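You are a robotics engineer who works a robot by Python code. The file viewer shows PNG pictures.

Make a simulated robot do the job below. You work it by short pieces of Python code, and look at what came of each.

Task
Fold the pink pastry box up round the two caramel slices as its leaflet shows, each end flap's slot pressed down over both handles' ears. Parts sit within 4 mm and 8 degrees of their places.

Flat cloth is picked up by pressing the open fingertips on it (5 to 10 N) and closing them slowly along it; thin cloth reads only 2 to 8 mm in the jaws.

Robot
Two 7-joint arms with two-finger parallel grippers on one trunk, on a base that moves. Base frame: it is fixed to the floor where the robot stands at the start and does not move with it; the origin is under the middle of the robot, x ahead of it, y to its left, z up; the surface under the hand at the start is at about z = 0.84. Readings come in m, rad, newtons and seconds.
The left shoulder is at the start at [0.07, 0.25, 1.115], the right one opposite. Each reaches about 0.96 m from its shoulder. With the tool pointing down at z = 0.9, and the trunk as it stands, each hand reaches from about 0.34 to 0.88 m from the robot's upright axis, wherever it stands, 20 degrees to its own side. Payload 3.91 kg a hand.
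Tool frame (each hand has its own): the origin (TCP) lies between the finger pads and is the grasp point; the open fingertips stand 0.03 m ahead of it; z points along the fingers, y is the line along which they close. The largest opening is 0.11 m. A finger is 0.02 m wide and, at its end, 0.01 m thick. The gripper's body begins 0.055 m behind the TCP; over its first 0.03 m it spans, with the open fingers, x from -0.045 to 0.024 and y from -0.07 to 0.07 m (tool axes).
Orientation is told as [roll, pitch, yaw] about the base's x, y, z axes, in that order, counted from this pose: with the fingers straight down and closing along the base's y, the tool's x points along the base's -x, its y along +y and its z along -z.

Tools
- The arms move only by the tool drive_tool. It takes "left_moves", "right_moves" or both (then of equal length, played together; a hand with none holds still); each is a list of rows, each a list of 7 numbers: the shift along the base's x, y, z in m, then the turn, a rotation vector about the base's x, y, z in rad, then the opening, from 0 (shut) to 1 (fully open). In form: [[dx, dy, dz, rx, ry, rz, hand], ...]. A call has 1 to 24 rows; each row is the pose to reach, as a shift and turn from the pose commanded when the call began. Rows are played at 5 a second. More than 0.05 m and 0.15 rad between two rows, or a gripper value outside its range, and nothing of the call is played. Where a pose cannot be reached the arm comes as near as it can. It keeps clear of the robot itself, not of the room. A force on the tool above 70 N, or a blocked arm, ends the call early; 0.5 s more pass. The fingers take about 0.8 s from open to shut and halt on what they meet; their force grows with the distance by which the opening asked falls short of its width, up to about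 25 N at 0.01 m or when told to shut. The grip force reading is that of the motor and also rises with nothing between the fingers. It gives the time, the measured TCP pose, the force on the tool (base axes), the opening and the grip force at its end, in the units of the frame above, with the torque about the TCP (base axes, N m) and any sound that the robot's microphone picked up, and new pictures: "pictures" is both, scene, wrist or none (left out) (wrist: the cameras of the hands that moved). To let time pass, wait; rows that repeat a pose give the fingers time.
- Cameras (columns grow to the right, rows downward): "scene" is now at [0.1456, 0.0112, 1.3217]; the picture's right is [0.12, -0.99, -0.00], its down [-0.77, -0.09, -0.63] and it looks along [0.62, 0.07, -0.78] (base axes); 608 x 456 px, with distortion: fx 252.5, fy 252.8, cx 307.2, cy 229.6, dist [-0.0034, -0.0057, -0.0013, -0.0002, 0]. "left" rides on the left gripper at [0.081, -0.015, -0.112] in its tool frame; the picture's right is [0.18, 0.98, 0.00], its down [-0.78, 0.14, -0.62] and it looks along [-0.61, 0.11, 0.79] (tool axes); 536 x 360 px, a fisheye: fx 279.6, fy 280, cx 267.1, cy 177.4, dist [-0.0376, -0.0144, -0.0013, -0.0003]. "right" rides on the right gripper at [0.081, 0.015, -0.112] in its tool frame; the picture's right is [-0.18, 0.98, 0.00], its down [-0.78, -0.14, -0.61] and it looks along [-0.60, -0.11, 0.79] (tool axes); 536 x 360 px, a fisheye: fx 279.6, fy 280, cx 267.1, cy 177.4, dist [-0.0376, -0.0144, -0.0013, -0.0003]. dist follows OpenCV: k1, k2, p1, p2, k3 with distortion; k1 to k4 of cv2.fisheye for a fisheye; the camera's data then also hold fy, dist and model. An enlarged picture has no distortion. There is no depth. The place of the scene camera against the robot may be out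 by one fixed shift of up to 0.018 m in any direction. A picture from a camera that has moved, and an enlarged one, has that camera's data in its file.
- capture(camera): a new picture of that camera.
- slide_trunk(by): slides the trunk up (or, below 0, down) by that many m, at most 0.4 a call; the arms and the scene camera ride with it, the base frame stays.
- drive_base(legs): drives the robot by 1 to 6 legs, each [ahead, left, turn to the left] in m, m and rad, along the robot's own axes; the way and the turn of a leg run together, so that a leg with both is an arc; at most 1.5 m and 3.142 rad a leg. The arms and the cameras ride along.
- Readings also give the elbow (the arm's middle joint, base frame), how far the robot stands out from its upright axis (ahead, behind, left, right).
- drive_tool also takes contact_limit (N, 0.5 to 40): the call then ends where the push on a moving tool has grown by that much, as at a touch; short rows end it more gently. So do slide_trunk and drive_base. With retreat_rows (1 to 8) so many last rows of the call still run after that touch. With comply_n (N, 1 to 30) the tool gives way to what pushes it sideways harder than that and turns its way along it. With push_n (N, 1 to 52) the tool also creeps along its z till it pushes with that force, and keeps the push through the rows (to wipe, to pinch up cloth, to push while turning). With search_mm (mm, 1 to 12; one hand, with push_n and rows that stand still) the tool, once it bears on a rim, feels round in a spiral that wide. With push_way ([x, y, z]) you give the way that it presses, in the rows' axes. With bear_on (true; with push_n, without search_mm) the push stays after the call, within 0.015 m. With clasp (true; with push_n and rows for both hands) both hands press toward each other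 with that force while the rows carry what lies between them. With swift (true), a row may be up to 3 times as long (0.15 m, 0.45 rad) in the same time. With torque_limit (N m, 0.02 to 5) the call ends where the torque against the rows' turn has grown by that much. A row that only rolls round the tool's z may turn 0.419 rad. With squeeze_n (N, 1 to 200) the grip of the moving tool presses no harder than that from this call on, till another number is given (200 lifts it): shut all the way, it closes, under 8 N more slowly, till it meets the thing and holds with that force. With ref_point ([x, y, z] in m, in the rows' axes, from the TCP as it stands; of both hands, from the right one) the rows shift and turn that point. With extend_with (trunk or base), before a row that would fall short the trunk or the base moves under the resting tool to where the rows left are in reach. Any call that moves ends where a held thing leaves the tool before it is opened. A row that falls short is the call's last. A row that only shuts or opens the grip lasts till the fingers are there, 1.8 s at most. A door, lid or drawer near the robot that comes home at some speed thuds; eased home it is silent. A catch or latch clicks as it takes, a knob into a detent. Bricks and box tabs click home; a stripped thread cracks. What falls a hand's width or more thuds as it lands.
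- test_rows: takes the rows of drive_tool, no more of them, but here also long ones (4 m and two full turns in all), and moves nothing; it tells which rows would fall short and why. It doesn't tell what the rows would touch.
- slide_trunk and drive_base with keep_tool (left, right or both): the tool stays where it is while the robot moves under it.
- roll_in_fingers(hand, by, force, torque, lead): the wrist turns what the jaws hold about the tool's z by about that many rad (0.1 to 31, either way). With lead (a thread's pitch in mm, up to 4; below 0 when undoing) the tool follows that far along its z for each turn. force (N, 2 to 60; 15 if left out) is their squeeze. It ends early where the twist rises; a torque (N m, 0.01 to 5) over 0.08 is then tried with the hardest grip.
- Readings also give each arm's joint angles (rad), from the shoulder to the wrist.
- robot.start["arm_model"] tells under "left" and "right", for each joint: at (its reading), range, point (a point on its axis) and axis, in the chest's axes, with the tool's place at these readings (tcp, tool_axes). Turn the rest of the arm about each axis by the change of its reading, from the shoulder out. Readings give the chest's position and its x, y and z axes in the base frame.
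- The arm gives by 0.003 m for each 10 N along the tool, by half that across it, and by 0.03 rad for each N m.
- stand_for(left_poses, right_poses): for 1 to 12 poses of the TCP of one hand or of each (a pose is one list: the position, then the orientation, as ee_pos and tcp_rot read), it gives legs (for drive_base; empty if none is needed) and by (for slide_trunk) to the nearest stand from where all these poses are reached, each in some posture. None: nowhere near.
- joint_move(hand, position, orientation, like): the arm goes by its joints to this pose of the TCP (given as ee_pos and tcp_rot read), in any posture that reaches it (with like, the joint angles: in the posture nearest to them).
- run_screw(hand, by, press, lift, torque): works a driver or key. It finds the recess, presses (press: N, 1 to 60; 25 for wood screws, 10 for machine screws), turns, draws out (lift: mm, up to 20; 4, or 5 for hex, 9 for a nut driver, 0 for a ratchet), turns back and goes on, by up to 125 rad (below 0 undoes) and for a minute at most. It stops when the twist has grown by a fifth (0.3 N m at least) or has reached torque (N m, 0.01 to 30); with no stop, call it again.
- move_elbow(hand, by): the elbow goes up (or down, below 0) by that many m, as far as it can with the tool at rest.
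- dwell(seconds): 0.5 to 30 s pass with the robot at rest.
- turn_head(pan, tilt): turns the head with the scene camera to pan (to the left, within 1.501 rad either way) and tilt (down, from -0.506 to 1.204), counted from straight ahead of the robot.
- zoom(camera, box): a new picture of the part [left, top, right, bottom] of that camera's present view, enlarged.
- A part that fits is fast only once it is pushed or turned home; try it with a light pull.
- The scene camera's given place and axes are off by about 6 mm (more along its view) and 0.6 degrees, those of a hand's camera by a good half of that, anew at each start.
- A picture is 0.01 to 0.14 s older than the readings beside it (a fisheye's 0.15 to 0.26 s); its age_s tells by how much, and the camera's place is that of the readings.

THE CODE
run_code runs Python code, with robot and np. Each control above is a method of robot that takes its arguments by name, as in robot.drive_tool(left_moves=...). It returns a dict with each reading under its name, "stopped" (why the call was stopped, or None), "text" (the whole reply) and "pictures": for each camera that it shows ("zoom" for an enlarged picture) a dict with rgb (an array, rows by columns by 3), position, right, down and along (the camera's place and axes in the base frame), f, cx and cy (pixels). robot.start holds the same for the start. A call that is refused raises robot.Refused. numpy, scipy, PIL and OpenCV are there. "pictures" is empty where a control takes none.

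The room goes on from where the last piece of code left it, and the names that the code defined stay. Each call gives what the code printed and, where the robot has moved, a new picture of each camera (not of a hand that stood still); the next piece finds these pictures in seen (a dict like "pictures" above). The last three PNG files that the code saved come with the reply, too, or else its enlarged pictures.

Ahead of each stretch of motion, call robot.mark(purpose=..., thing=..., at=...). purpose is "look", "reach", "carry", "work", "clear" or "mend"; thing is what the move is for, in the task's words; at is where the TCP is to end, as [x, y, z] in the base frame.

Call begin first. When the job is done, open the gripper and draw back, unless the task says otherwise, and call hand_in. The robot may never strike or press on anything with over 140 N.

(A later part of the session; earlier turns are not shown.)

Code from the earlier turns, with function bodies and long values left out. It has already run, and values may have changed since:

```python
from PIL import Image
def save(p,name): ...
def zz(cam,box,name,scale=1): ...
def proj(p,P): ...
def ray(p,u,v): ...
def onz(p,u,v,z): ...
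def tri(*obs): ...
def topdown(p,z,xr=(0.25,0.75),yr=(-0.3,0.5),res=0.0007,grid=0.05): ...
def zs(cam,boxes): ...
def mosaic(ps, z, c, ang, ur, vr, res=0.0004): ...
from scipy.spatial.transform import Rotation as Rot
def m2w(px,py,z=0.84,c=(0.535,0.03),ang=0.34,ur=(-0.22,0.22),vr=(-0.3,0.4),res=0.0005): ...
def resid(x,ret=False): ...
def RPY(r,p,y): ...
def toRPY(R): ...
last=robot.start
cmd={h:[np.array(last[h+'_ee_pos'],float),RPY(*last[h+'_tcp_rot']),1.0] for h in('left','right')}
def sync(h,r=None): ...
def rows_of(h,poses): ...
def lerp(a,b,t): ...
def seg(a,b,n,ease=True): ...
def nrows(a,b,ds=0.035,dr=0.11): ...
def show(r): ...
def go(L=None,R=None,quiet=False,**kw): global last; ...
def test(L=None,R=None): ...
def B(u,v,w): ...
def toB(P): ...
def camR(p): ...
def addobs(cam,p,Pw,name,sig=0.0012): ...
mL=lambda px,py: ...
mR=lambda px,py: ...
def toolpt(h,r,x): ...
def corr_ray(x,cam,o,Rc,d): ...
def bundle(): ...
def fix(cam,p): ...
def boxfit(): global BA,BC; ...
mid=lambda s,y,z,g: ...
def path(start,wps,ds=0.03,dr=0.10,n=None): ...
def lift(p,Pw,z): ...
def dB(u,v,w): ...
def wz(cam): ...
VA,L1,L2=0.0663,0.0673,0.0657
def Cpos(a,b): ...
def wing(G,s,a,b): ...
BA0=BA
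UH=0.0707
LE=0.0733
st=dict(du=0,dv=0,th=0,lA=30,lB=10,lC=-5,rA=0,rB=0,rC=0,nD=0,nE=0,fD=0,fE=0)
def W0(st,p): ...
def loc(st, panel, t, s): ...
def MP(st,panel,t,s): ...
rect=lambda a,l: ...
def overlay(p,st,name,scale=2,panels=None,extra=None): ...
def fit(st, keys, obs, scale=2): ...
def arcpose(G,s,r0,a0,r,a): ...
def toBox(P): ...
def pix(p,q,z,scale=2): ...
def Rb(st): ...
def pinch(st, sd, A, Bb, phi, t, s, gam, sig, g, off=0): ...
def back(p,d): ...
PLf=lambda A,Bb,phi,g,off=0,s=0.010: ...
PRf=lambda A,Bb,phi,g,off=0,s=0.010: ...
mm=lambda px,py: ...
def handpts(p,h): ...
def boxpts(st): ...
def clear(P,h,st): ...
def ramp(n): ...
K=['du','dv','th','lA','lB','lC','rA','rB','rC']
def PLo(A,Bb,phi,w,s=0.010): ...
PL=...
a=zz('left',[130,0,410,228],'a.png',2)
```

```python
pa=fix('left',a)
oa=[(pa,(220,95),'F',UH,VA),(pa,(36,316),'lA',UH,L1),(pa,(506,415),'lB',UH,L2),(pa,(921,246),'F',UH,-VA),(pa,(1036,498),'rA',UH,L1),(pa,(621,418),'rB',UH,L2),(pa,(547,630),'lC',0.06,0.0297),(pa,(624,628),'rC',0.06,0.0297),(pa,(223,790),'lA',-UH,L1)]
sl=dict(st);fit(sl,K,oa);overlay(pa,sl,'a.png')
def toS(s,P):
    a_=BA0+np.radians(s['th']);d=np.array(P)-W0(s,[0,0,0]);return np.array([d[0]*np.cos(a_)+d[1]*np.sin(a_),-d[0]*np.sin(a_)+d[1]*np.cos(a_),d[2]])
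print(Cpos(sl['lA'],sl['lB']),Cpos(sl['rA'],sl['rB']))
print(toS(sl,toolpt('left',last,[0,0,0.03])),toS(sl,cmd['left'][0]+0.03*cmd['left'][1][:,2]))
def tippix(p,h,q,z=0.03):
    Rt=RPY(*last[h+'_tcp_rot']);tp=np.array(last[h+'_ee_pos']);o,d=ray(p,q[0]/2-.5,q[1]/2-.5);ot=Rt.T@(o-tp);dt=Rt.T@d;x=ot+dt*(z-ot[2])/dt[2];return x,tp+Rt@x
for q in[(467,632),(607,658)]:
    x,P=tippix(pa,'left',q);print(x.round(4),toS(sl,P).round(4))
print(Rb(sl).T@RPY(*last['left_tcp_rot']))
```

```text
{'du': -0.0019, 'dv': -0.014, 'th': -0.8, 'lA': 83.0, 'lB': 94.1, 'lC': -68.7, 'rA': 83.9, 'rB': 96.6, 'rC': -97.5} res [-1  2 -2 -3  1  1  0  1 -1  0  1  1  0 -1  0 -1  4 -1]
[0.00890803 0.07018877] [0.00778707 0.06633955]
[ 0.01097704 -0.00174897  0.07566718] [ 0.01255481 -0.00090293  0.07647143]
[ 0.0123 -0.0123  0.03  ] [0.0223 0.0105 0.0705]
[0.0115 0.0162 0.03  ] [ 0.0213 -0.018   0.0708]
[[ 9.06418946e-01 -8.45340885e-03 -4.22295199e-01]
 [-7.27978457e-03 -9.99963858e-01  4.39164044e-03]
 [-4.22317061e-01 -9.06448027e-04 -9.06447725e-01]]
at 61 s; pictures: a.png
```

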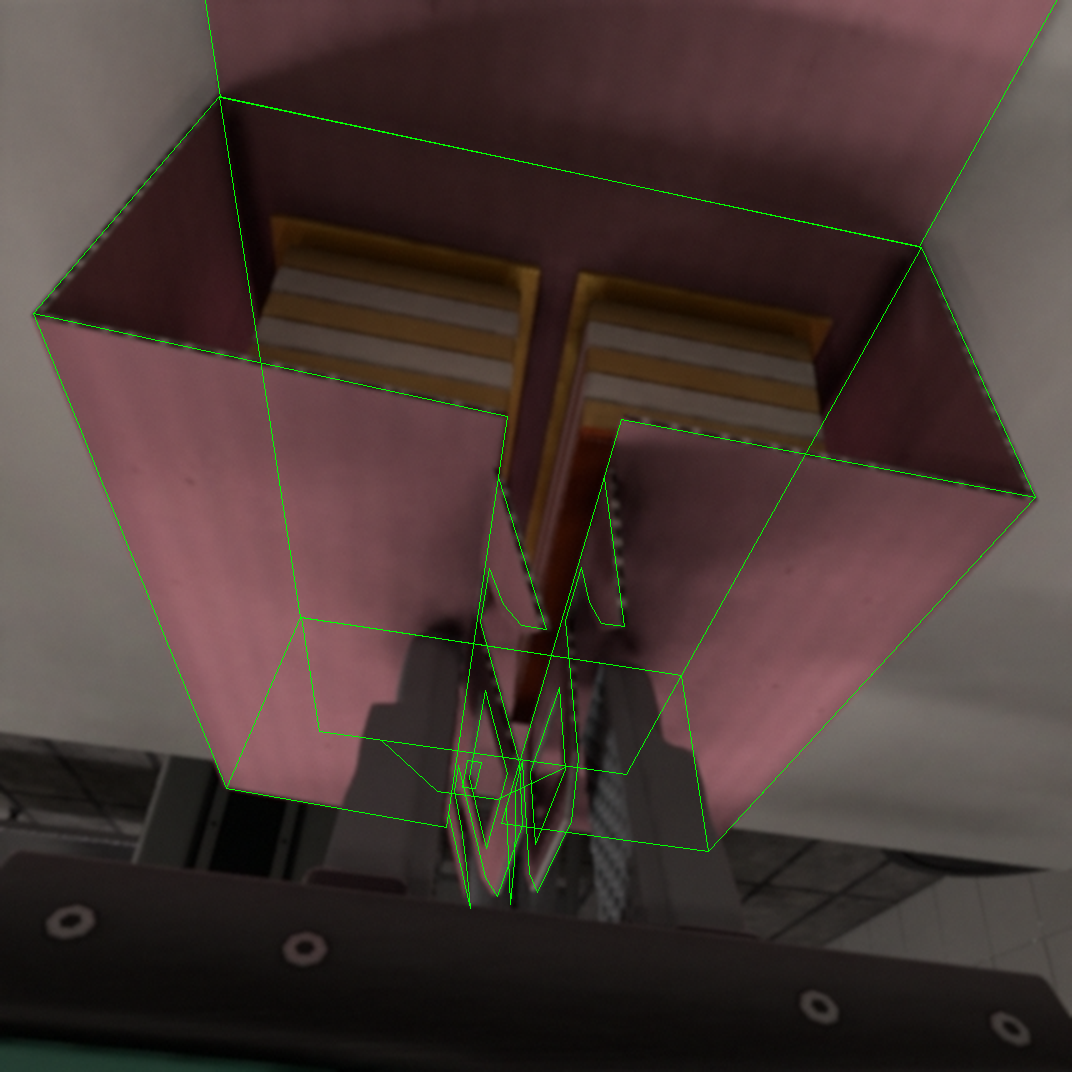

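```python
def tool_end(st,sg,pu,pv_,pw,tilt,g,camout=True):
    # closing along v; pad's tip corner on the box side is at (pu,pv_,pw); sg=-1 near end, +1 far end; tilt>0: body leans away from the box
    t=np.radians(tilt);z=np.array([-sg*np.sin(t),0,-np.cos(t)]);o=np.array([sg*np.cos(t),0,-np.sin(t)])
    x=o if camout else -o
    tip=np.array([pu,pv_,pw])+0.01*o
    return [W0(st,tip-0.03*z),Rb(st)@np.stack([x,np.cross(z,x),z],1),g]
def piv(D,E,s):
    D,E=np.radians([D,E]);return UH+LE*np.cos(D)+s*np.cos(D+E),LE*np.sin(D)+s*np.sin(D+E)
def flap(st,sg,D,E,s,tilt,g,dv=0,dw=0,**k):
    u_,w_=piv(D,E,s);return tool_end(st,sg,sg*u_,dv,w_+dw,tilt,g,**k)
st.update(du=0.0007,dv=-0.0125,th=-1.0)
cr=cmd['right']
hov=flap(st,-1,0,0,0.022,0,0.064/0.11,dw=0.014)
print(hov[0],toRPY(hov[1]))
test(R=[back(cr,0.035),hov,flap(st,-1,0,0,0.022,0,0.4),flap(st,-1,45,0,0.022,0,0.4),flap(st,-1,90,0,0.022,0,0.4),flap(st,-1,90,45,0.022,0,0.4),flap(st,-1,90,90,0.022,0,0.4),flap(st,-1,90,90,0.035,0,0.2)])
```

```text
[ 0.36406788 -0.04454625  0.89483938] [0.         0.         0.34132959]
every row is in reach
at 61 s; pictures: scene
```

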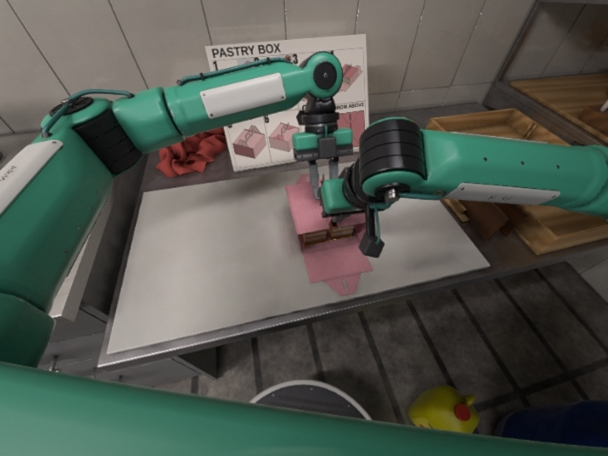

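```python
BC=W0(st,[0,0,0]);BA=BA0+np.radians(st['th'])
cr=cmd['right'];cl=cmd['left']
o1=[cr[0]+dB(0,-0.002,0),cr[1],0.006/0.11]
robot.mark(purpose='clear',thing='right handle of the box',at=list(map(float,back(o1,0.036)[0])))
PR=[o1,o1,back(o1,0.006),back(o1,0.018),back(o1,0.030),back(o1,0.038)]
l1=[cl[0]+dB(0,0.0015,0),cl[1],0.022/0.11]
r=go([l1]*6,PR,squeeze_n=18)
l2=[cl[0]+dB(0,0.003,-0.0028),cl[1],0]
robot.mark(purpose='work',thing='both handles of the box',at=list(map(float,l2[0])))
r=go(L=[lerp(l1,l2,0.35),lerp(l1,l2,0.7),l2,l2,l2],squeeze_n=18)
a=zz('left',[130,0,410,228],'a.png',2)
c=zz('right',[130,0,410,228],'c.png',2)
```

```text
t 62.7 stopped None
left [0.5527 0.0211 0.9556] [-1.000e-03 -4.380e-01 -2.804e+00] F [0.4, 0.7, 2.1] T [-0.03, 0.0, -0.01] w 0.022 ff 0.0 q [1.504, 0.361, -1.435, 1.504, 1.939, -1.709, -1.614]
right [ 0.4623 -0.0276  0.9872] [ 0.096 -0.432  0.309] F [-0.7, -0.3, 0.8] T [-0.05, -0.02, 0.02] w 0.0069 ff 0.1 q [1.545, 0.525, -1.391, 2.25, -1.897, 1.546, -1.768]
["left joints allow a turn about the tool's z of: [1.396, -5.061]", "right joints allow a turn about the tool's z of: [4.887, -1.222]"]
t 64.2 stopped None
left [0.5506 0.0218 0.9536] [-2.000e-03 -4.420e-01 -2.803e+00] F [0.2, 0.3, 1.1] T [0.02, -0.03, 0.01] w 0.0026 ff 14.9 q [1.503, 0.363, -1.435, 1.506, 1.939, -1.709, -1.613]
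right [ 0.4623 -0.0276  0.9871] [ 0.096 -0.432  0.309] F [0.2, -1.0, -0.2] T [-0.01, 0.04, 0.0] w 0.0069 ff 0.0 q [1.545, 0.525, -1.391, 2.25, -1.897, 1.546, -1.768]
["left joints allow a turn about the tool's z of: [1.396, -5.061]"]
at 64 s; pictures: scene, right, left, a.png, c.png
```

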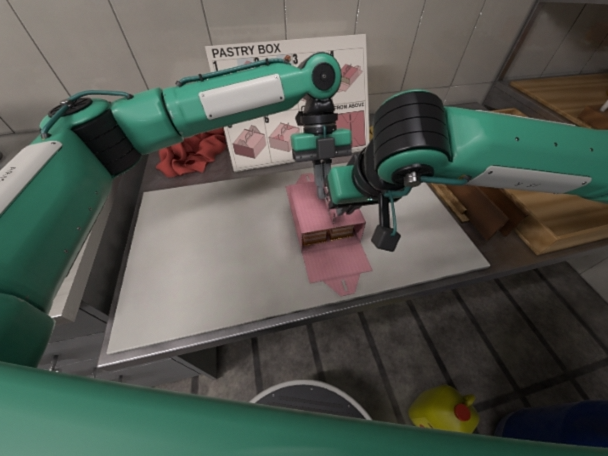

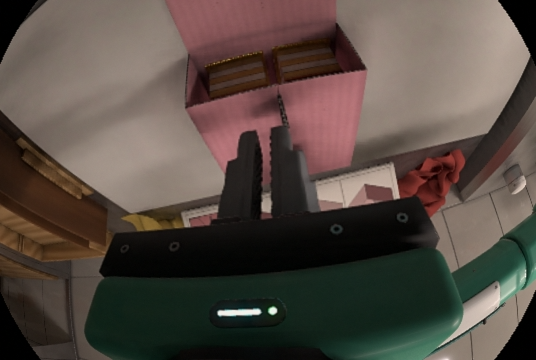

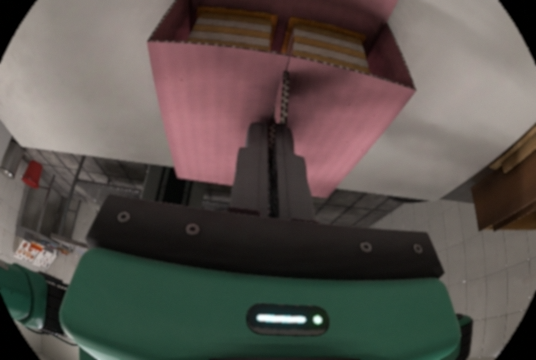

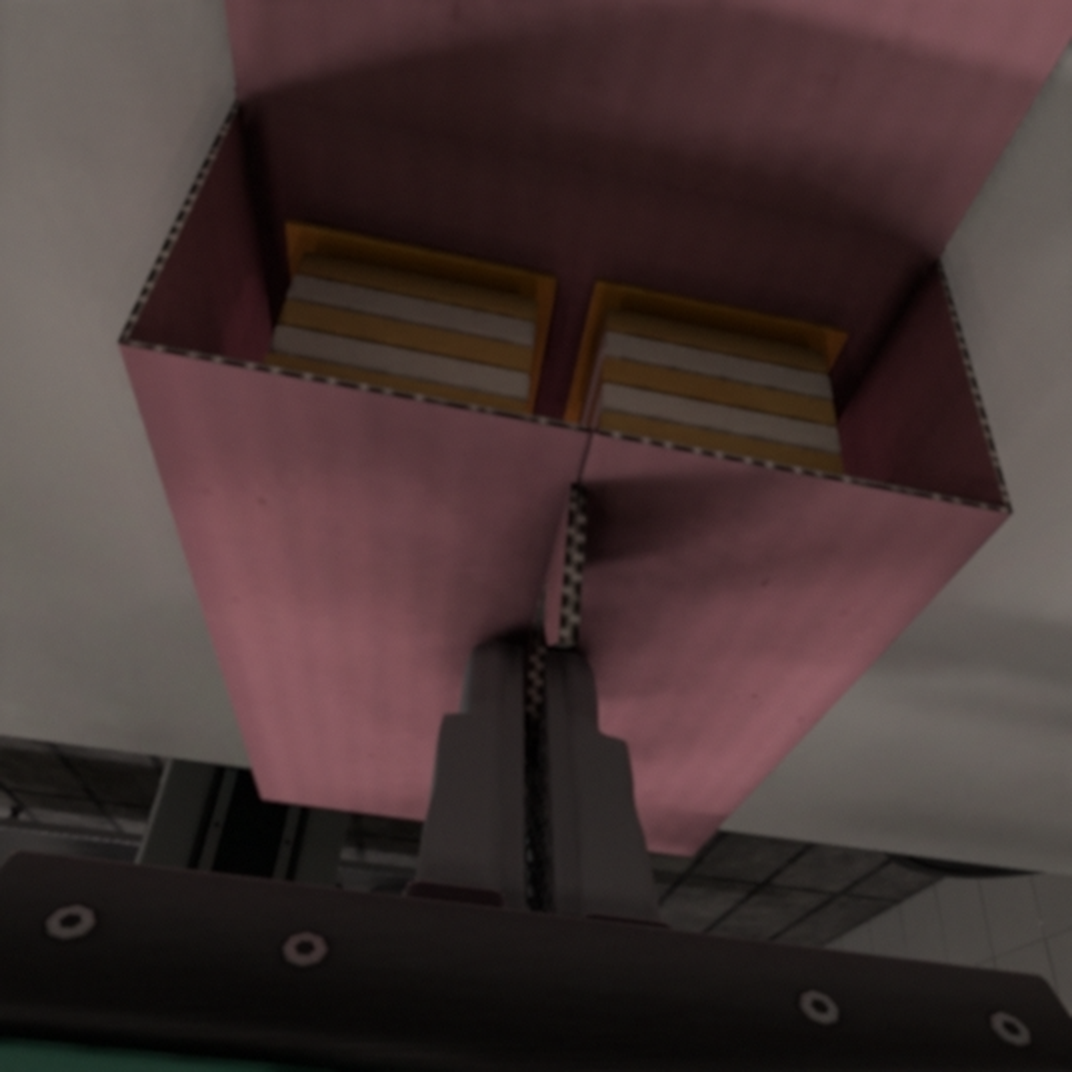

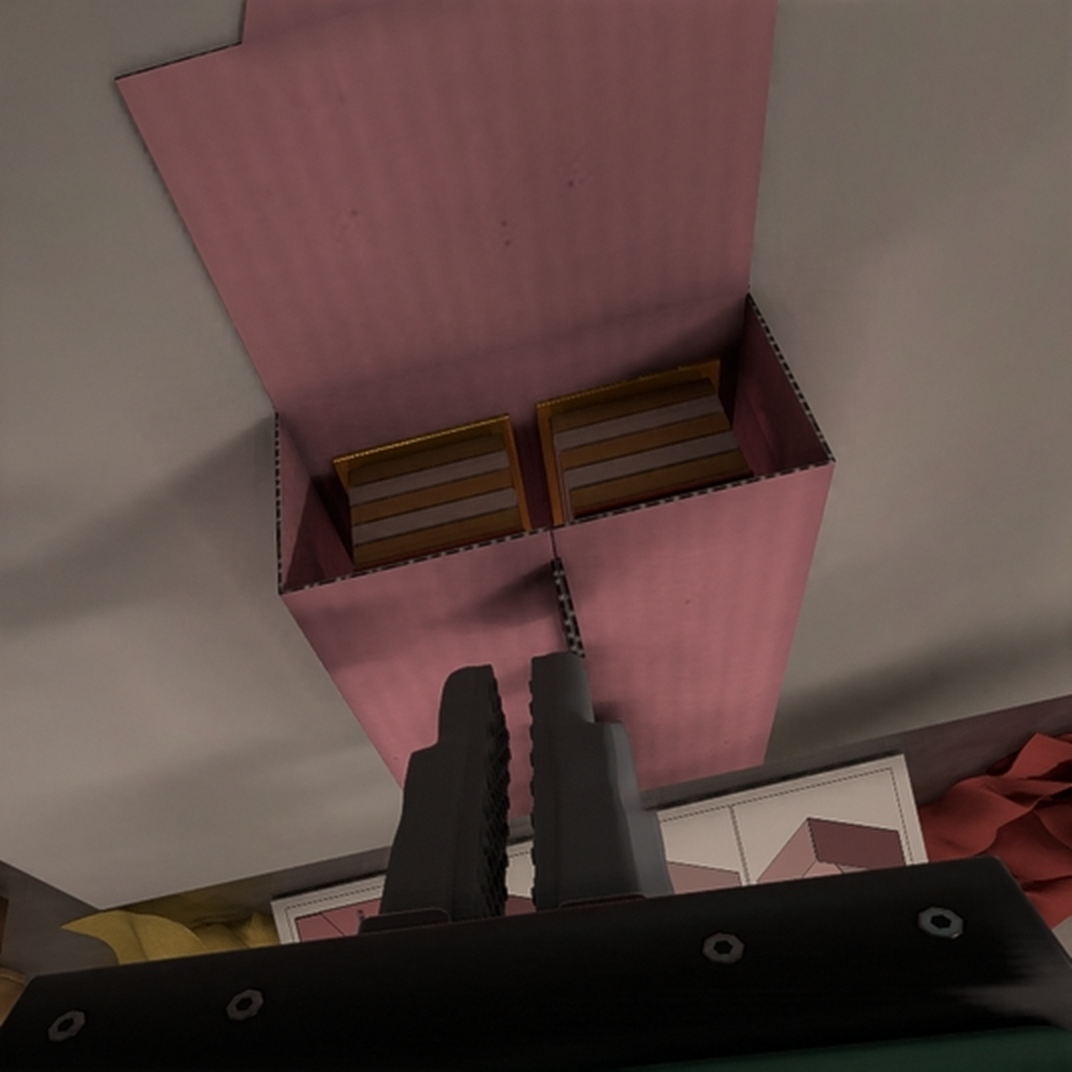

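```python
pa=fix('left',a);pc=fix('right',c)
oa=[(pa,(240,105),'F',UH,VA),(pa,(121,341),'lA',UH,L1),(pa,(589,430),'lB',UH,L2),(pa,(939,259),'F',UH,-VA),(pa,(1011,511),'rA',UH,L1),(pa,(591,430),'rB',UH,L2),(pa,(562,645),'lC',0.06,0.0297),(pa,(574,647),'rC',0.06,0.0297),(pa,(262,800),'lA',-UH,L1)]
oc=[(pc,(277,414),'F',-UH,-VA),(pc,(280,593),'rA',-UH,L1),(pc,(550,528),'rB',-UH,L2),(pc,(749,293),'F',-UH,VA),(pc,(834,460),'lA',-UH,L1),(pc,(553,528),'lB',-UH,L2),(pc,(581,656),'lC',-0.06,0.0297),(pc,(116,78),'nD',-0.066,LE),(pc,(762,764),'lA',UH,L1)]
st.update(lA=90,lB=90,lC=-90,rA=90,rB=90,rC=-90)
sl=dict(st);fit(sl,K,oa);sr=dict(st);fit(sr,K,oc)
for s in(sl,sr): print(Cpos(s['lA'],s['lB']),Cpos(s['rA'],s['rB']))
st.update(du=sr['du'],dv=sr['dv'],th=sr['th'])
sync('right');cr=cmd['right']
hov=flap(st,-1,0,0,0.022,0,0.064/0.11,dw=0.012)
m=lerp(cr,hov,0.5);m[0]=m[0]+dB(-0.01,0,0.022)
PR=path(cr,[m,hov],ds=0.025)
print(clear(PR,'right',st))
robot.mark(purpose='reach',thing='near end flap of the box',at=list(map(float,hov[0])))
r=go(R=PR+[hov],squeeze_n=18)
ZR2=wz('right')
BC=W0(st,[0,0,0]);BA=BA0+np.radians(st['th'])
Image.fromarray(mosaic(ZR2,BC[2]+0.0007,BC,BA,(-0.24,-0.08),(-0.1,0.1),0.0002)).save('a.png')
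b=zz('scene',[275,200,395,310],'b.png',2)
```

```text
{'du': -0.0033, 'dv': -0.0147, 'th': -1.0, 'lA': 89.8, 'lB': 89.0, 'lC': -89.0, 'rA': 90.5, 'rB': 88.4, 'rC': -90.6} res [ 0  0  0 -2 -1  4  0  1 -3 -4  2  4  0 -3  0 -4  2 -2]
{'du': 0.0014, 'dv': -0.0121, 'th': -1.1, 'lA': 90.3, 'lB': 89.5, 'lC': -89.5, 'rA': 90.1, 'rB': 89.9, 'rC': -90.0} res [-1 -2  0 -1  0  0  0 -1  1  0  0  0  0  0  1  2 -1 -2]
[0.00079573 0.06860095] [-2.22387751e-05  6.85411269e-02]
[0.00020405 0.0674959 ] [0.00049154 0.06730416]
[0.02, 0.037, 0.05, 0.064, 0.048, 0.029, 0.013]
t 66.1 stopped None
left [0.5506 0.0218 0.9537] [-2.000e-03 -4.420e-01 -2.803e+00] F [0.4, -0.3, 0.8] T [0.01, -0.06, 0.02] w 0.0026 ff 15.2 q [1.503, 0.363, -1.435, 1.506, 1.939, -1.709, -1.614]
right [ 0.3655 -0.0428  0.8953] [0.007 0.    0.343] F [0.4, 0.5, 0.3] T [0.01, 0.0, 0.01] w 0.0637 ff 0.1 q [1.421, 0.449, -1.515, 2.285, -1.684, 1.648, -1.658]
["right joints allow a turn about the tool's z of: [4.712, -1.222]"]
at 66 s; pictures: scene, right, a.png, b.png
```

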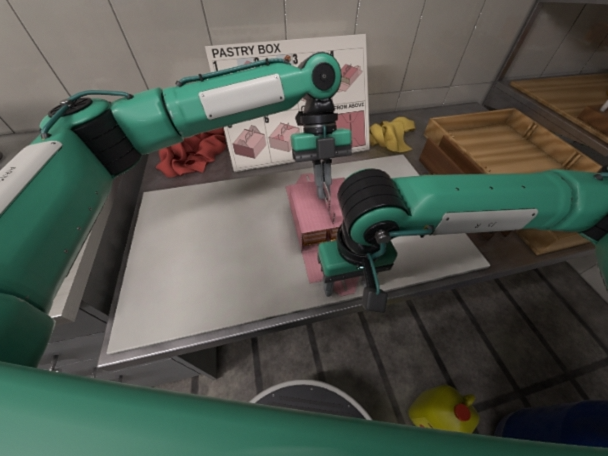

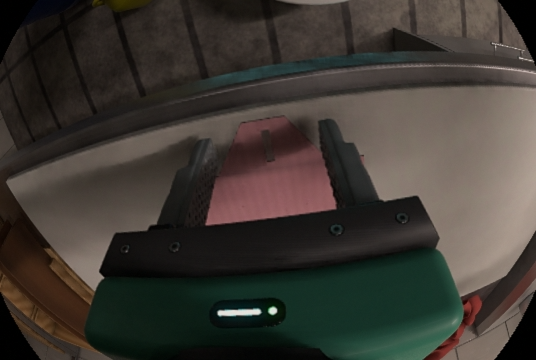

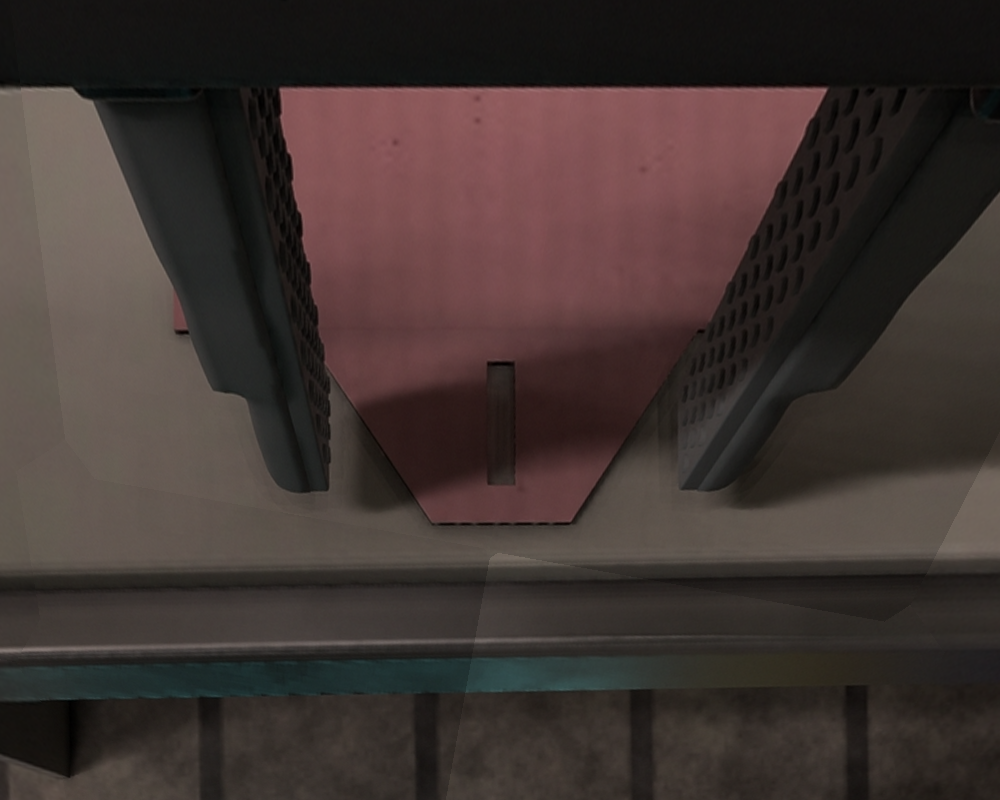

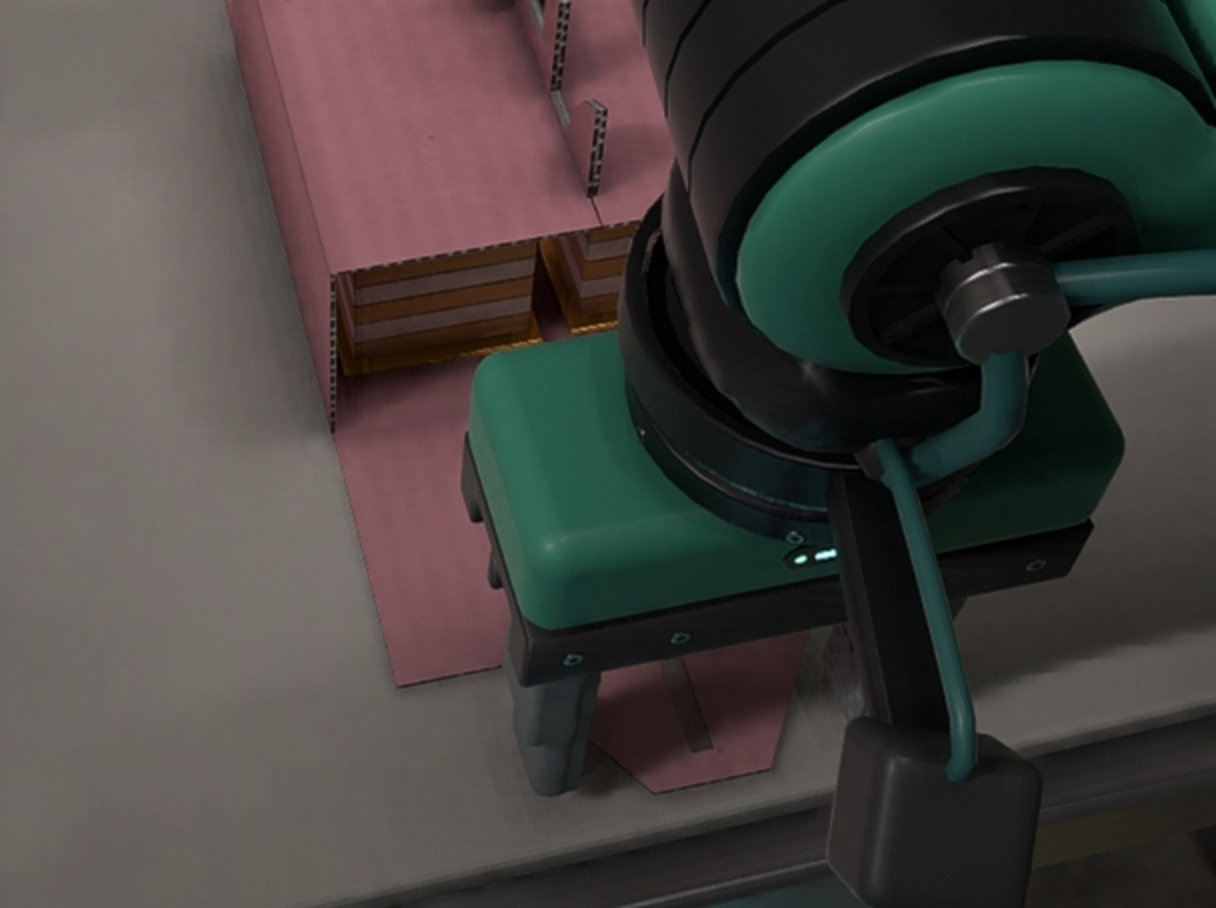

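```python
c=cmd['right']
Rr=Rot.from_rotvec([-0.005,0,-0.002]).as_matrix()@c[1]
robot.mark(purpose='reach',thing='near end flap of the box',at=list(map(float,c[0]+dB(-0.005,-0.0006,-0.0125))))
r=go(R=[[c[0]+dB(-0.0048*k,-0.0006*k,-z),Rr,c[2]] for k,z in((0.7,0.004),(1,0.008),(1,0.011),(1,0.013),(1,0.015),(1,0.017),(1,0.019))],contact_limit=3,squeeze_n=7)
c=cmd['right']
robot.mark(purpose='work',thing='near end flap of the box',at=list(map(float,c[0])))
r=go(R=[[c[0],c[1],c[2]]]*3,push_n=3,squeeze_n=7)
ZR2=wz('right')
Image.fromarray(mosaic(ZR2,BC[2]+0.0007,BC,BA,(-0.24,-0.08),(-0.1,0.1),0.0002)).save('a.png')
```

```text
t 67.8 stopped stopped in row 6 (right hand): the force on the tool changed by as much as was asked; the commanded pose now lies on the row's line, as far along as the tool got
left [0.5506 0.0218 0.9536] [-2.000e-03 -4.420e-01 -2.803e+00] F [-0.5, 0.8, 0.3] T [0.0, -0.03, 0.05] w 0.0026 ff 15.0 q [1.503, 0.363, -1.435, 1.506, 1.939, -1.709, -1.614]
right [ 0.3584 -0.0461  0.8821] [-0.001  0.002  0.336] F [-0.8, 1.2, 0.0] T [-0.03, 0.0, 0.01] w 0.0637 ff 0.1 q [1.4, 0.456, -1.539, 2.299, -1.717, 1.642, -1.639]
["right joints allow a turn about the tool's z of: [4.712, -1.222]", "stopped in row 6 (right hand): the force on the tool changed by as much as was asked; the commanded pose now lies on the row's line, as far along as the tool got"]
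t 68.5 stopped None
left [0.5506 0.0219 0.9538] [-2.000e-03 -4.420e-01 -2.803e+00] F [0.1, -0.6, 1.2] T [0.03, -0.04, 0.0] w 0.0026 ff 14.9 q [1.501, 0.363, -1.435, 1.506, 1.939, -1.709, -1.614]
right [ 0.3584 -0.0461  0.8819] [0.001 0.    0.336] F [0.0, -0.3, 3.8] T [0.05, -0.02, 0.0] w 0.0634 ff 0.0 q [1.4, 0.456, -1.539, 2.3, -1.719, 1.641, -1.641]
["right joints allow a turn about the tool's z of: [4.712, -1.222]"]
at 69 s; pictures: scene, right, a.png
```

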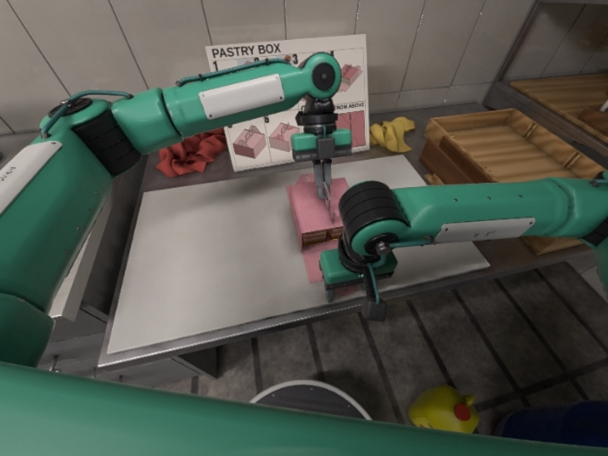

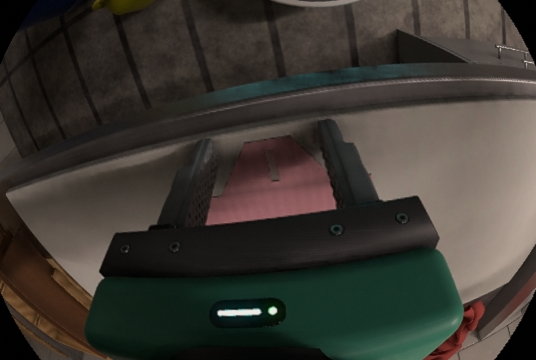

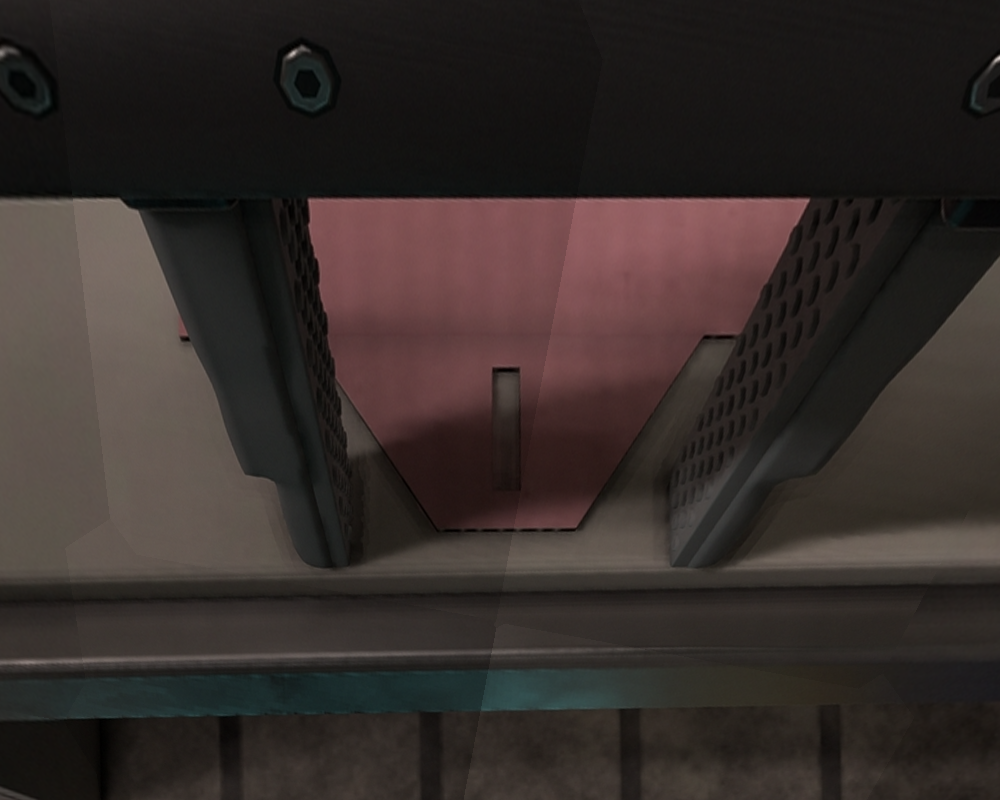

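```python
sync('right');c=cmd['right']
r=go(R=[[c[0],c[1],0.036/0.11]]*5,squeeze_n=6)
ZR2=wz('right')
Image.fromarray(mosaic(ZR2,BC[2]+0.0007,BC,BA,(-0.24,-0.08),(-0.1,0.1),0.0002)).save('a.png')
```

```text
t 71.1 stopped None
left [0.5526 0.0224 0.953 ] [-0.003 -0.441 -2.802] F [3.7, 1.1, 0.1] T [0.03, -0.06, 0.03] w 0.0026 ff 15.3 q [1.503, 0.363, -1.435, 1.504, 1.937, -1.709, -1.614]
right [ 0.3579 -0.048   0.8818] [0.    0.009 0.339] F [-3.5, -0.8, 6.2] T [-0.06, 0.07, 0.0] w 0.0407 ff 3.5 q [1.4, 0.457, -1.539, 2.299, -1.71, 1.642, -1.646]
["right joints allow a turn about the tool's z of: [4.712, -1.222]"]
at 71 s; pictures: scene, right, a.png
```

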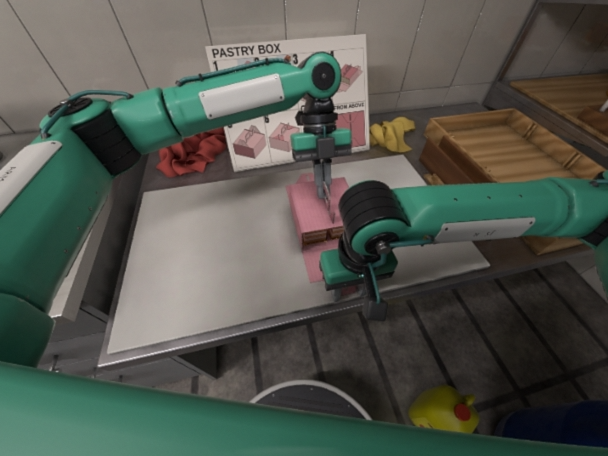

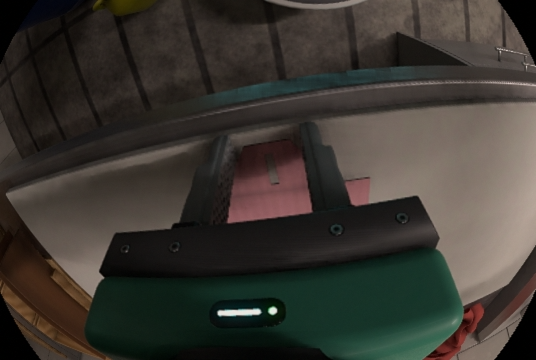

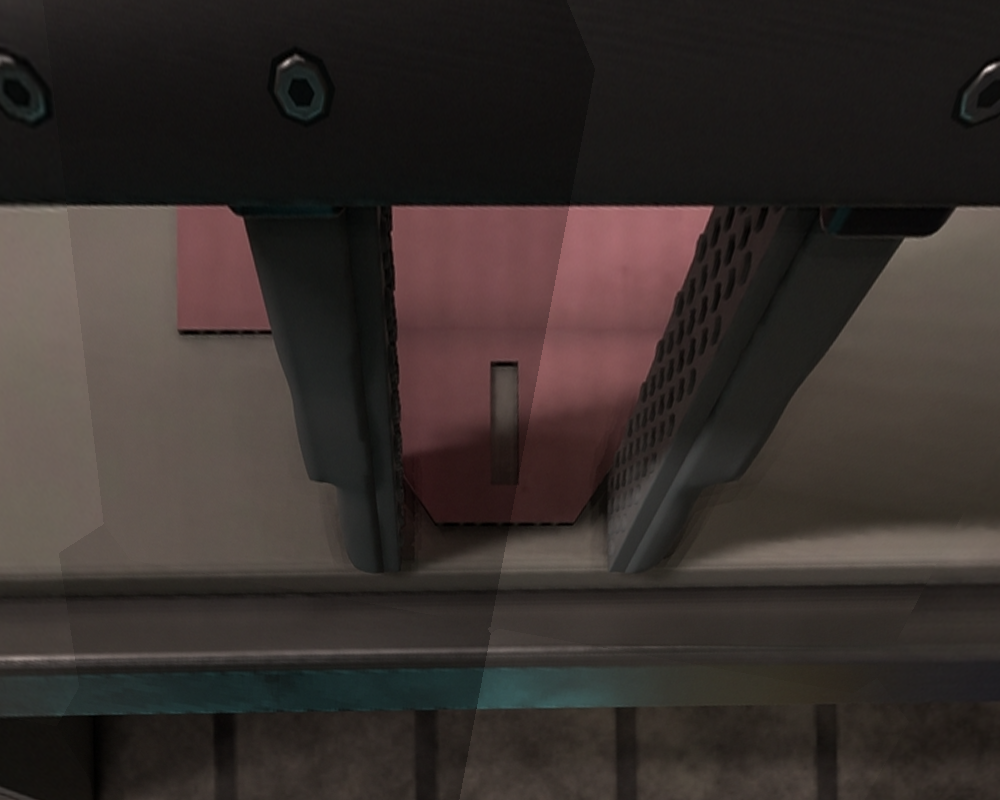

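```python
a=zz('right',[200,105,380,225],'a.png',2)
b=zz('scene',[295,250,355,305],'b.png',2)
```

```text
at 71 s; pictures: a.png, b.png
```

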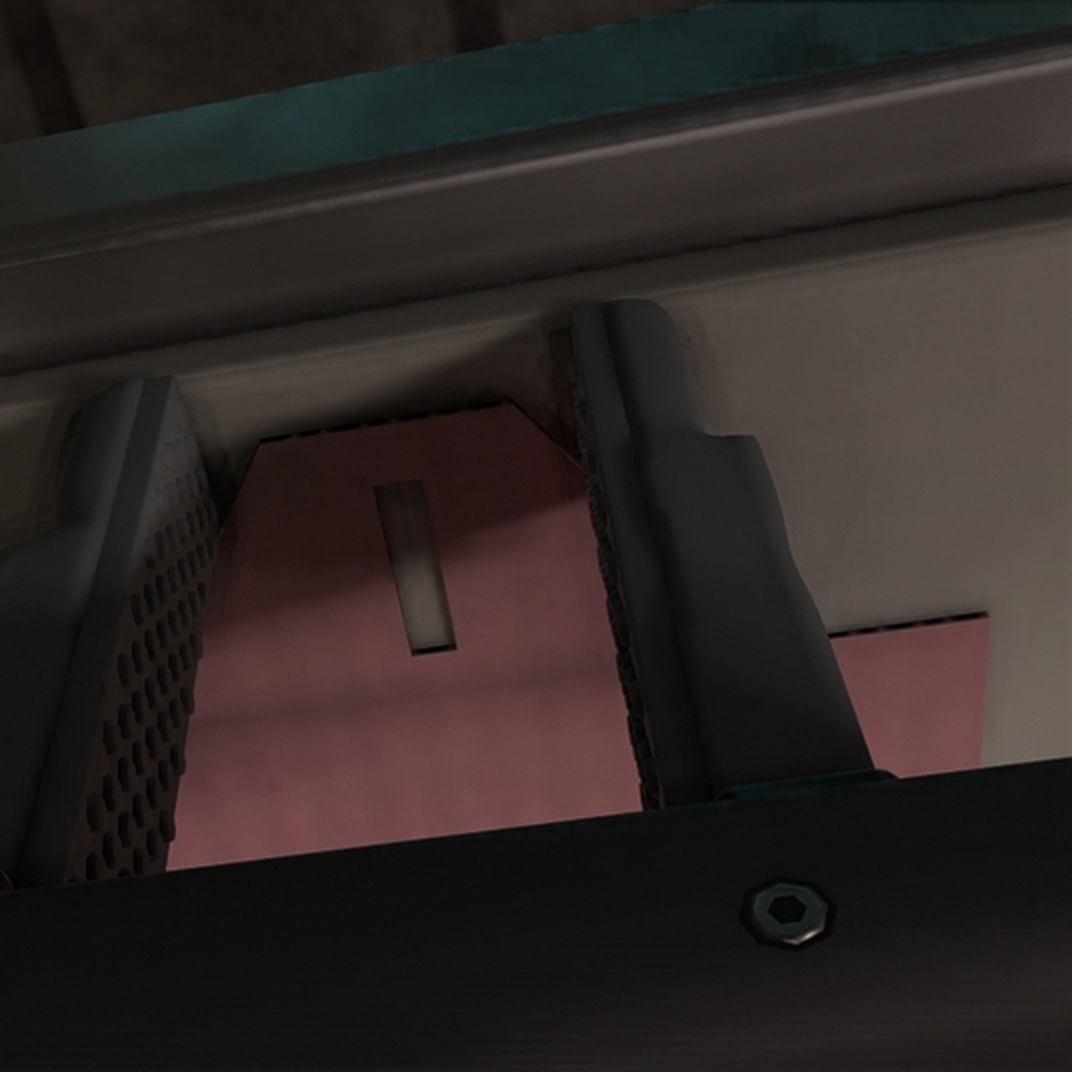

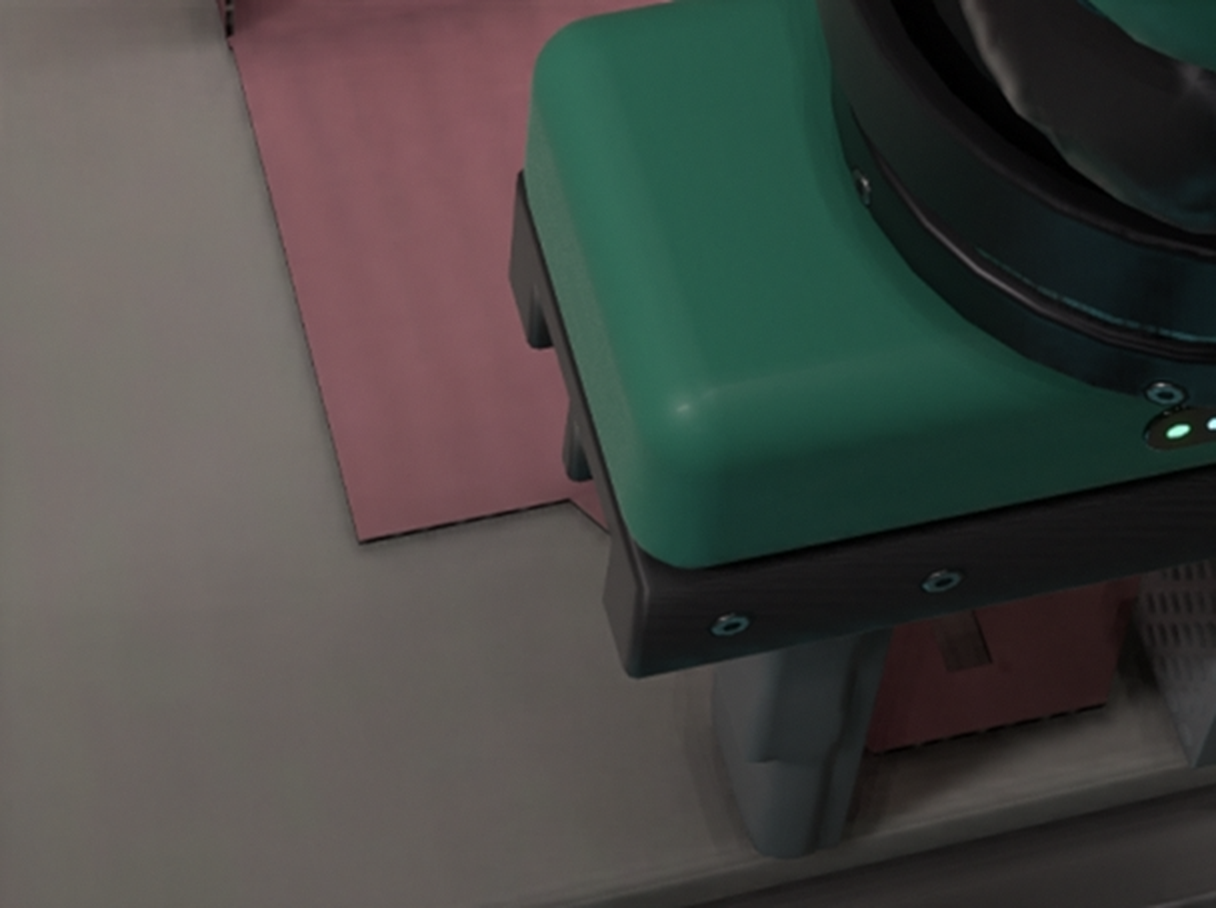

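```python
c=cmd['right'];G3=[c[0].copy(),c[1].copy(),c[2]]
def endpose(G,sg,D,E,s=0.030,dw=0.001,dv=0,g=None):
    u1,w1=piv(D,E,s);u0,w0=piv(0,0,s);return [G[0]+dB(sg*(u1-u0),dv,w1-w0+dw),G[1],G[2] if g is None else g]
P=[endpose(G3,-1,D,E) for D,E in[(0.3,2),(1.5,6),(4,10),(8,14),(13,17),(18,19)]]
robot.mark(purpose='work',thing='near end wall of the box',at=list(map(float,P[-1][0])))
r=go(R=P,squeeze_n=6)
a=zz('right',[170,85,390,235],'a.png',2)
b=zz('scene',[285,225,375,305],'b.png',2)
```

```text
t 72.6 stopped stopped in row 6 (right hand): the held thing left the tool; the commanded pose is now the measured one
left [0.5517 0.0204 0.954 ] [-2.000e-03 -4.420e-01 -2.803e+00] F [-0.3, 0.3, 0.6] T [0.02, -0.03, 0.04] w 0.0026 ff 15.3 q [1.503, 0.363, -1.435, 1.504, 1.939, -1.71, -1.614]
right [ 0.3621 -0.047   0.9022] [-0.002 -0.001  0.341] F [-0.1, -0.6, -0.4] T [0.02, 0.02, 0.01] w 0.0404 ff 0.0 q [1.433, 0.454, -1.501, 2.297, -1.662, 1.662, -1.646]
["right joints allow a turn about the tool's z of: [4.712, -1.222]", 'stopped in row 6 (right hand): the held thing left the tool; the commanded pose is now the measured one']
at 73 s; pictures: scene, right, a.png, b.png
```

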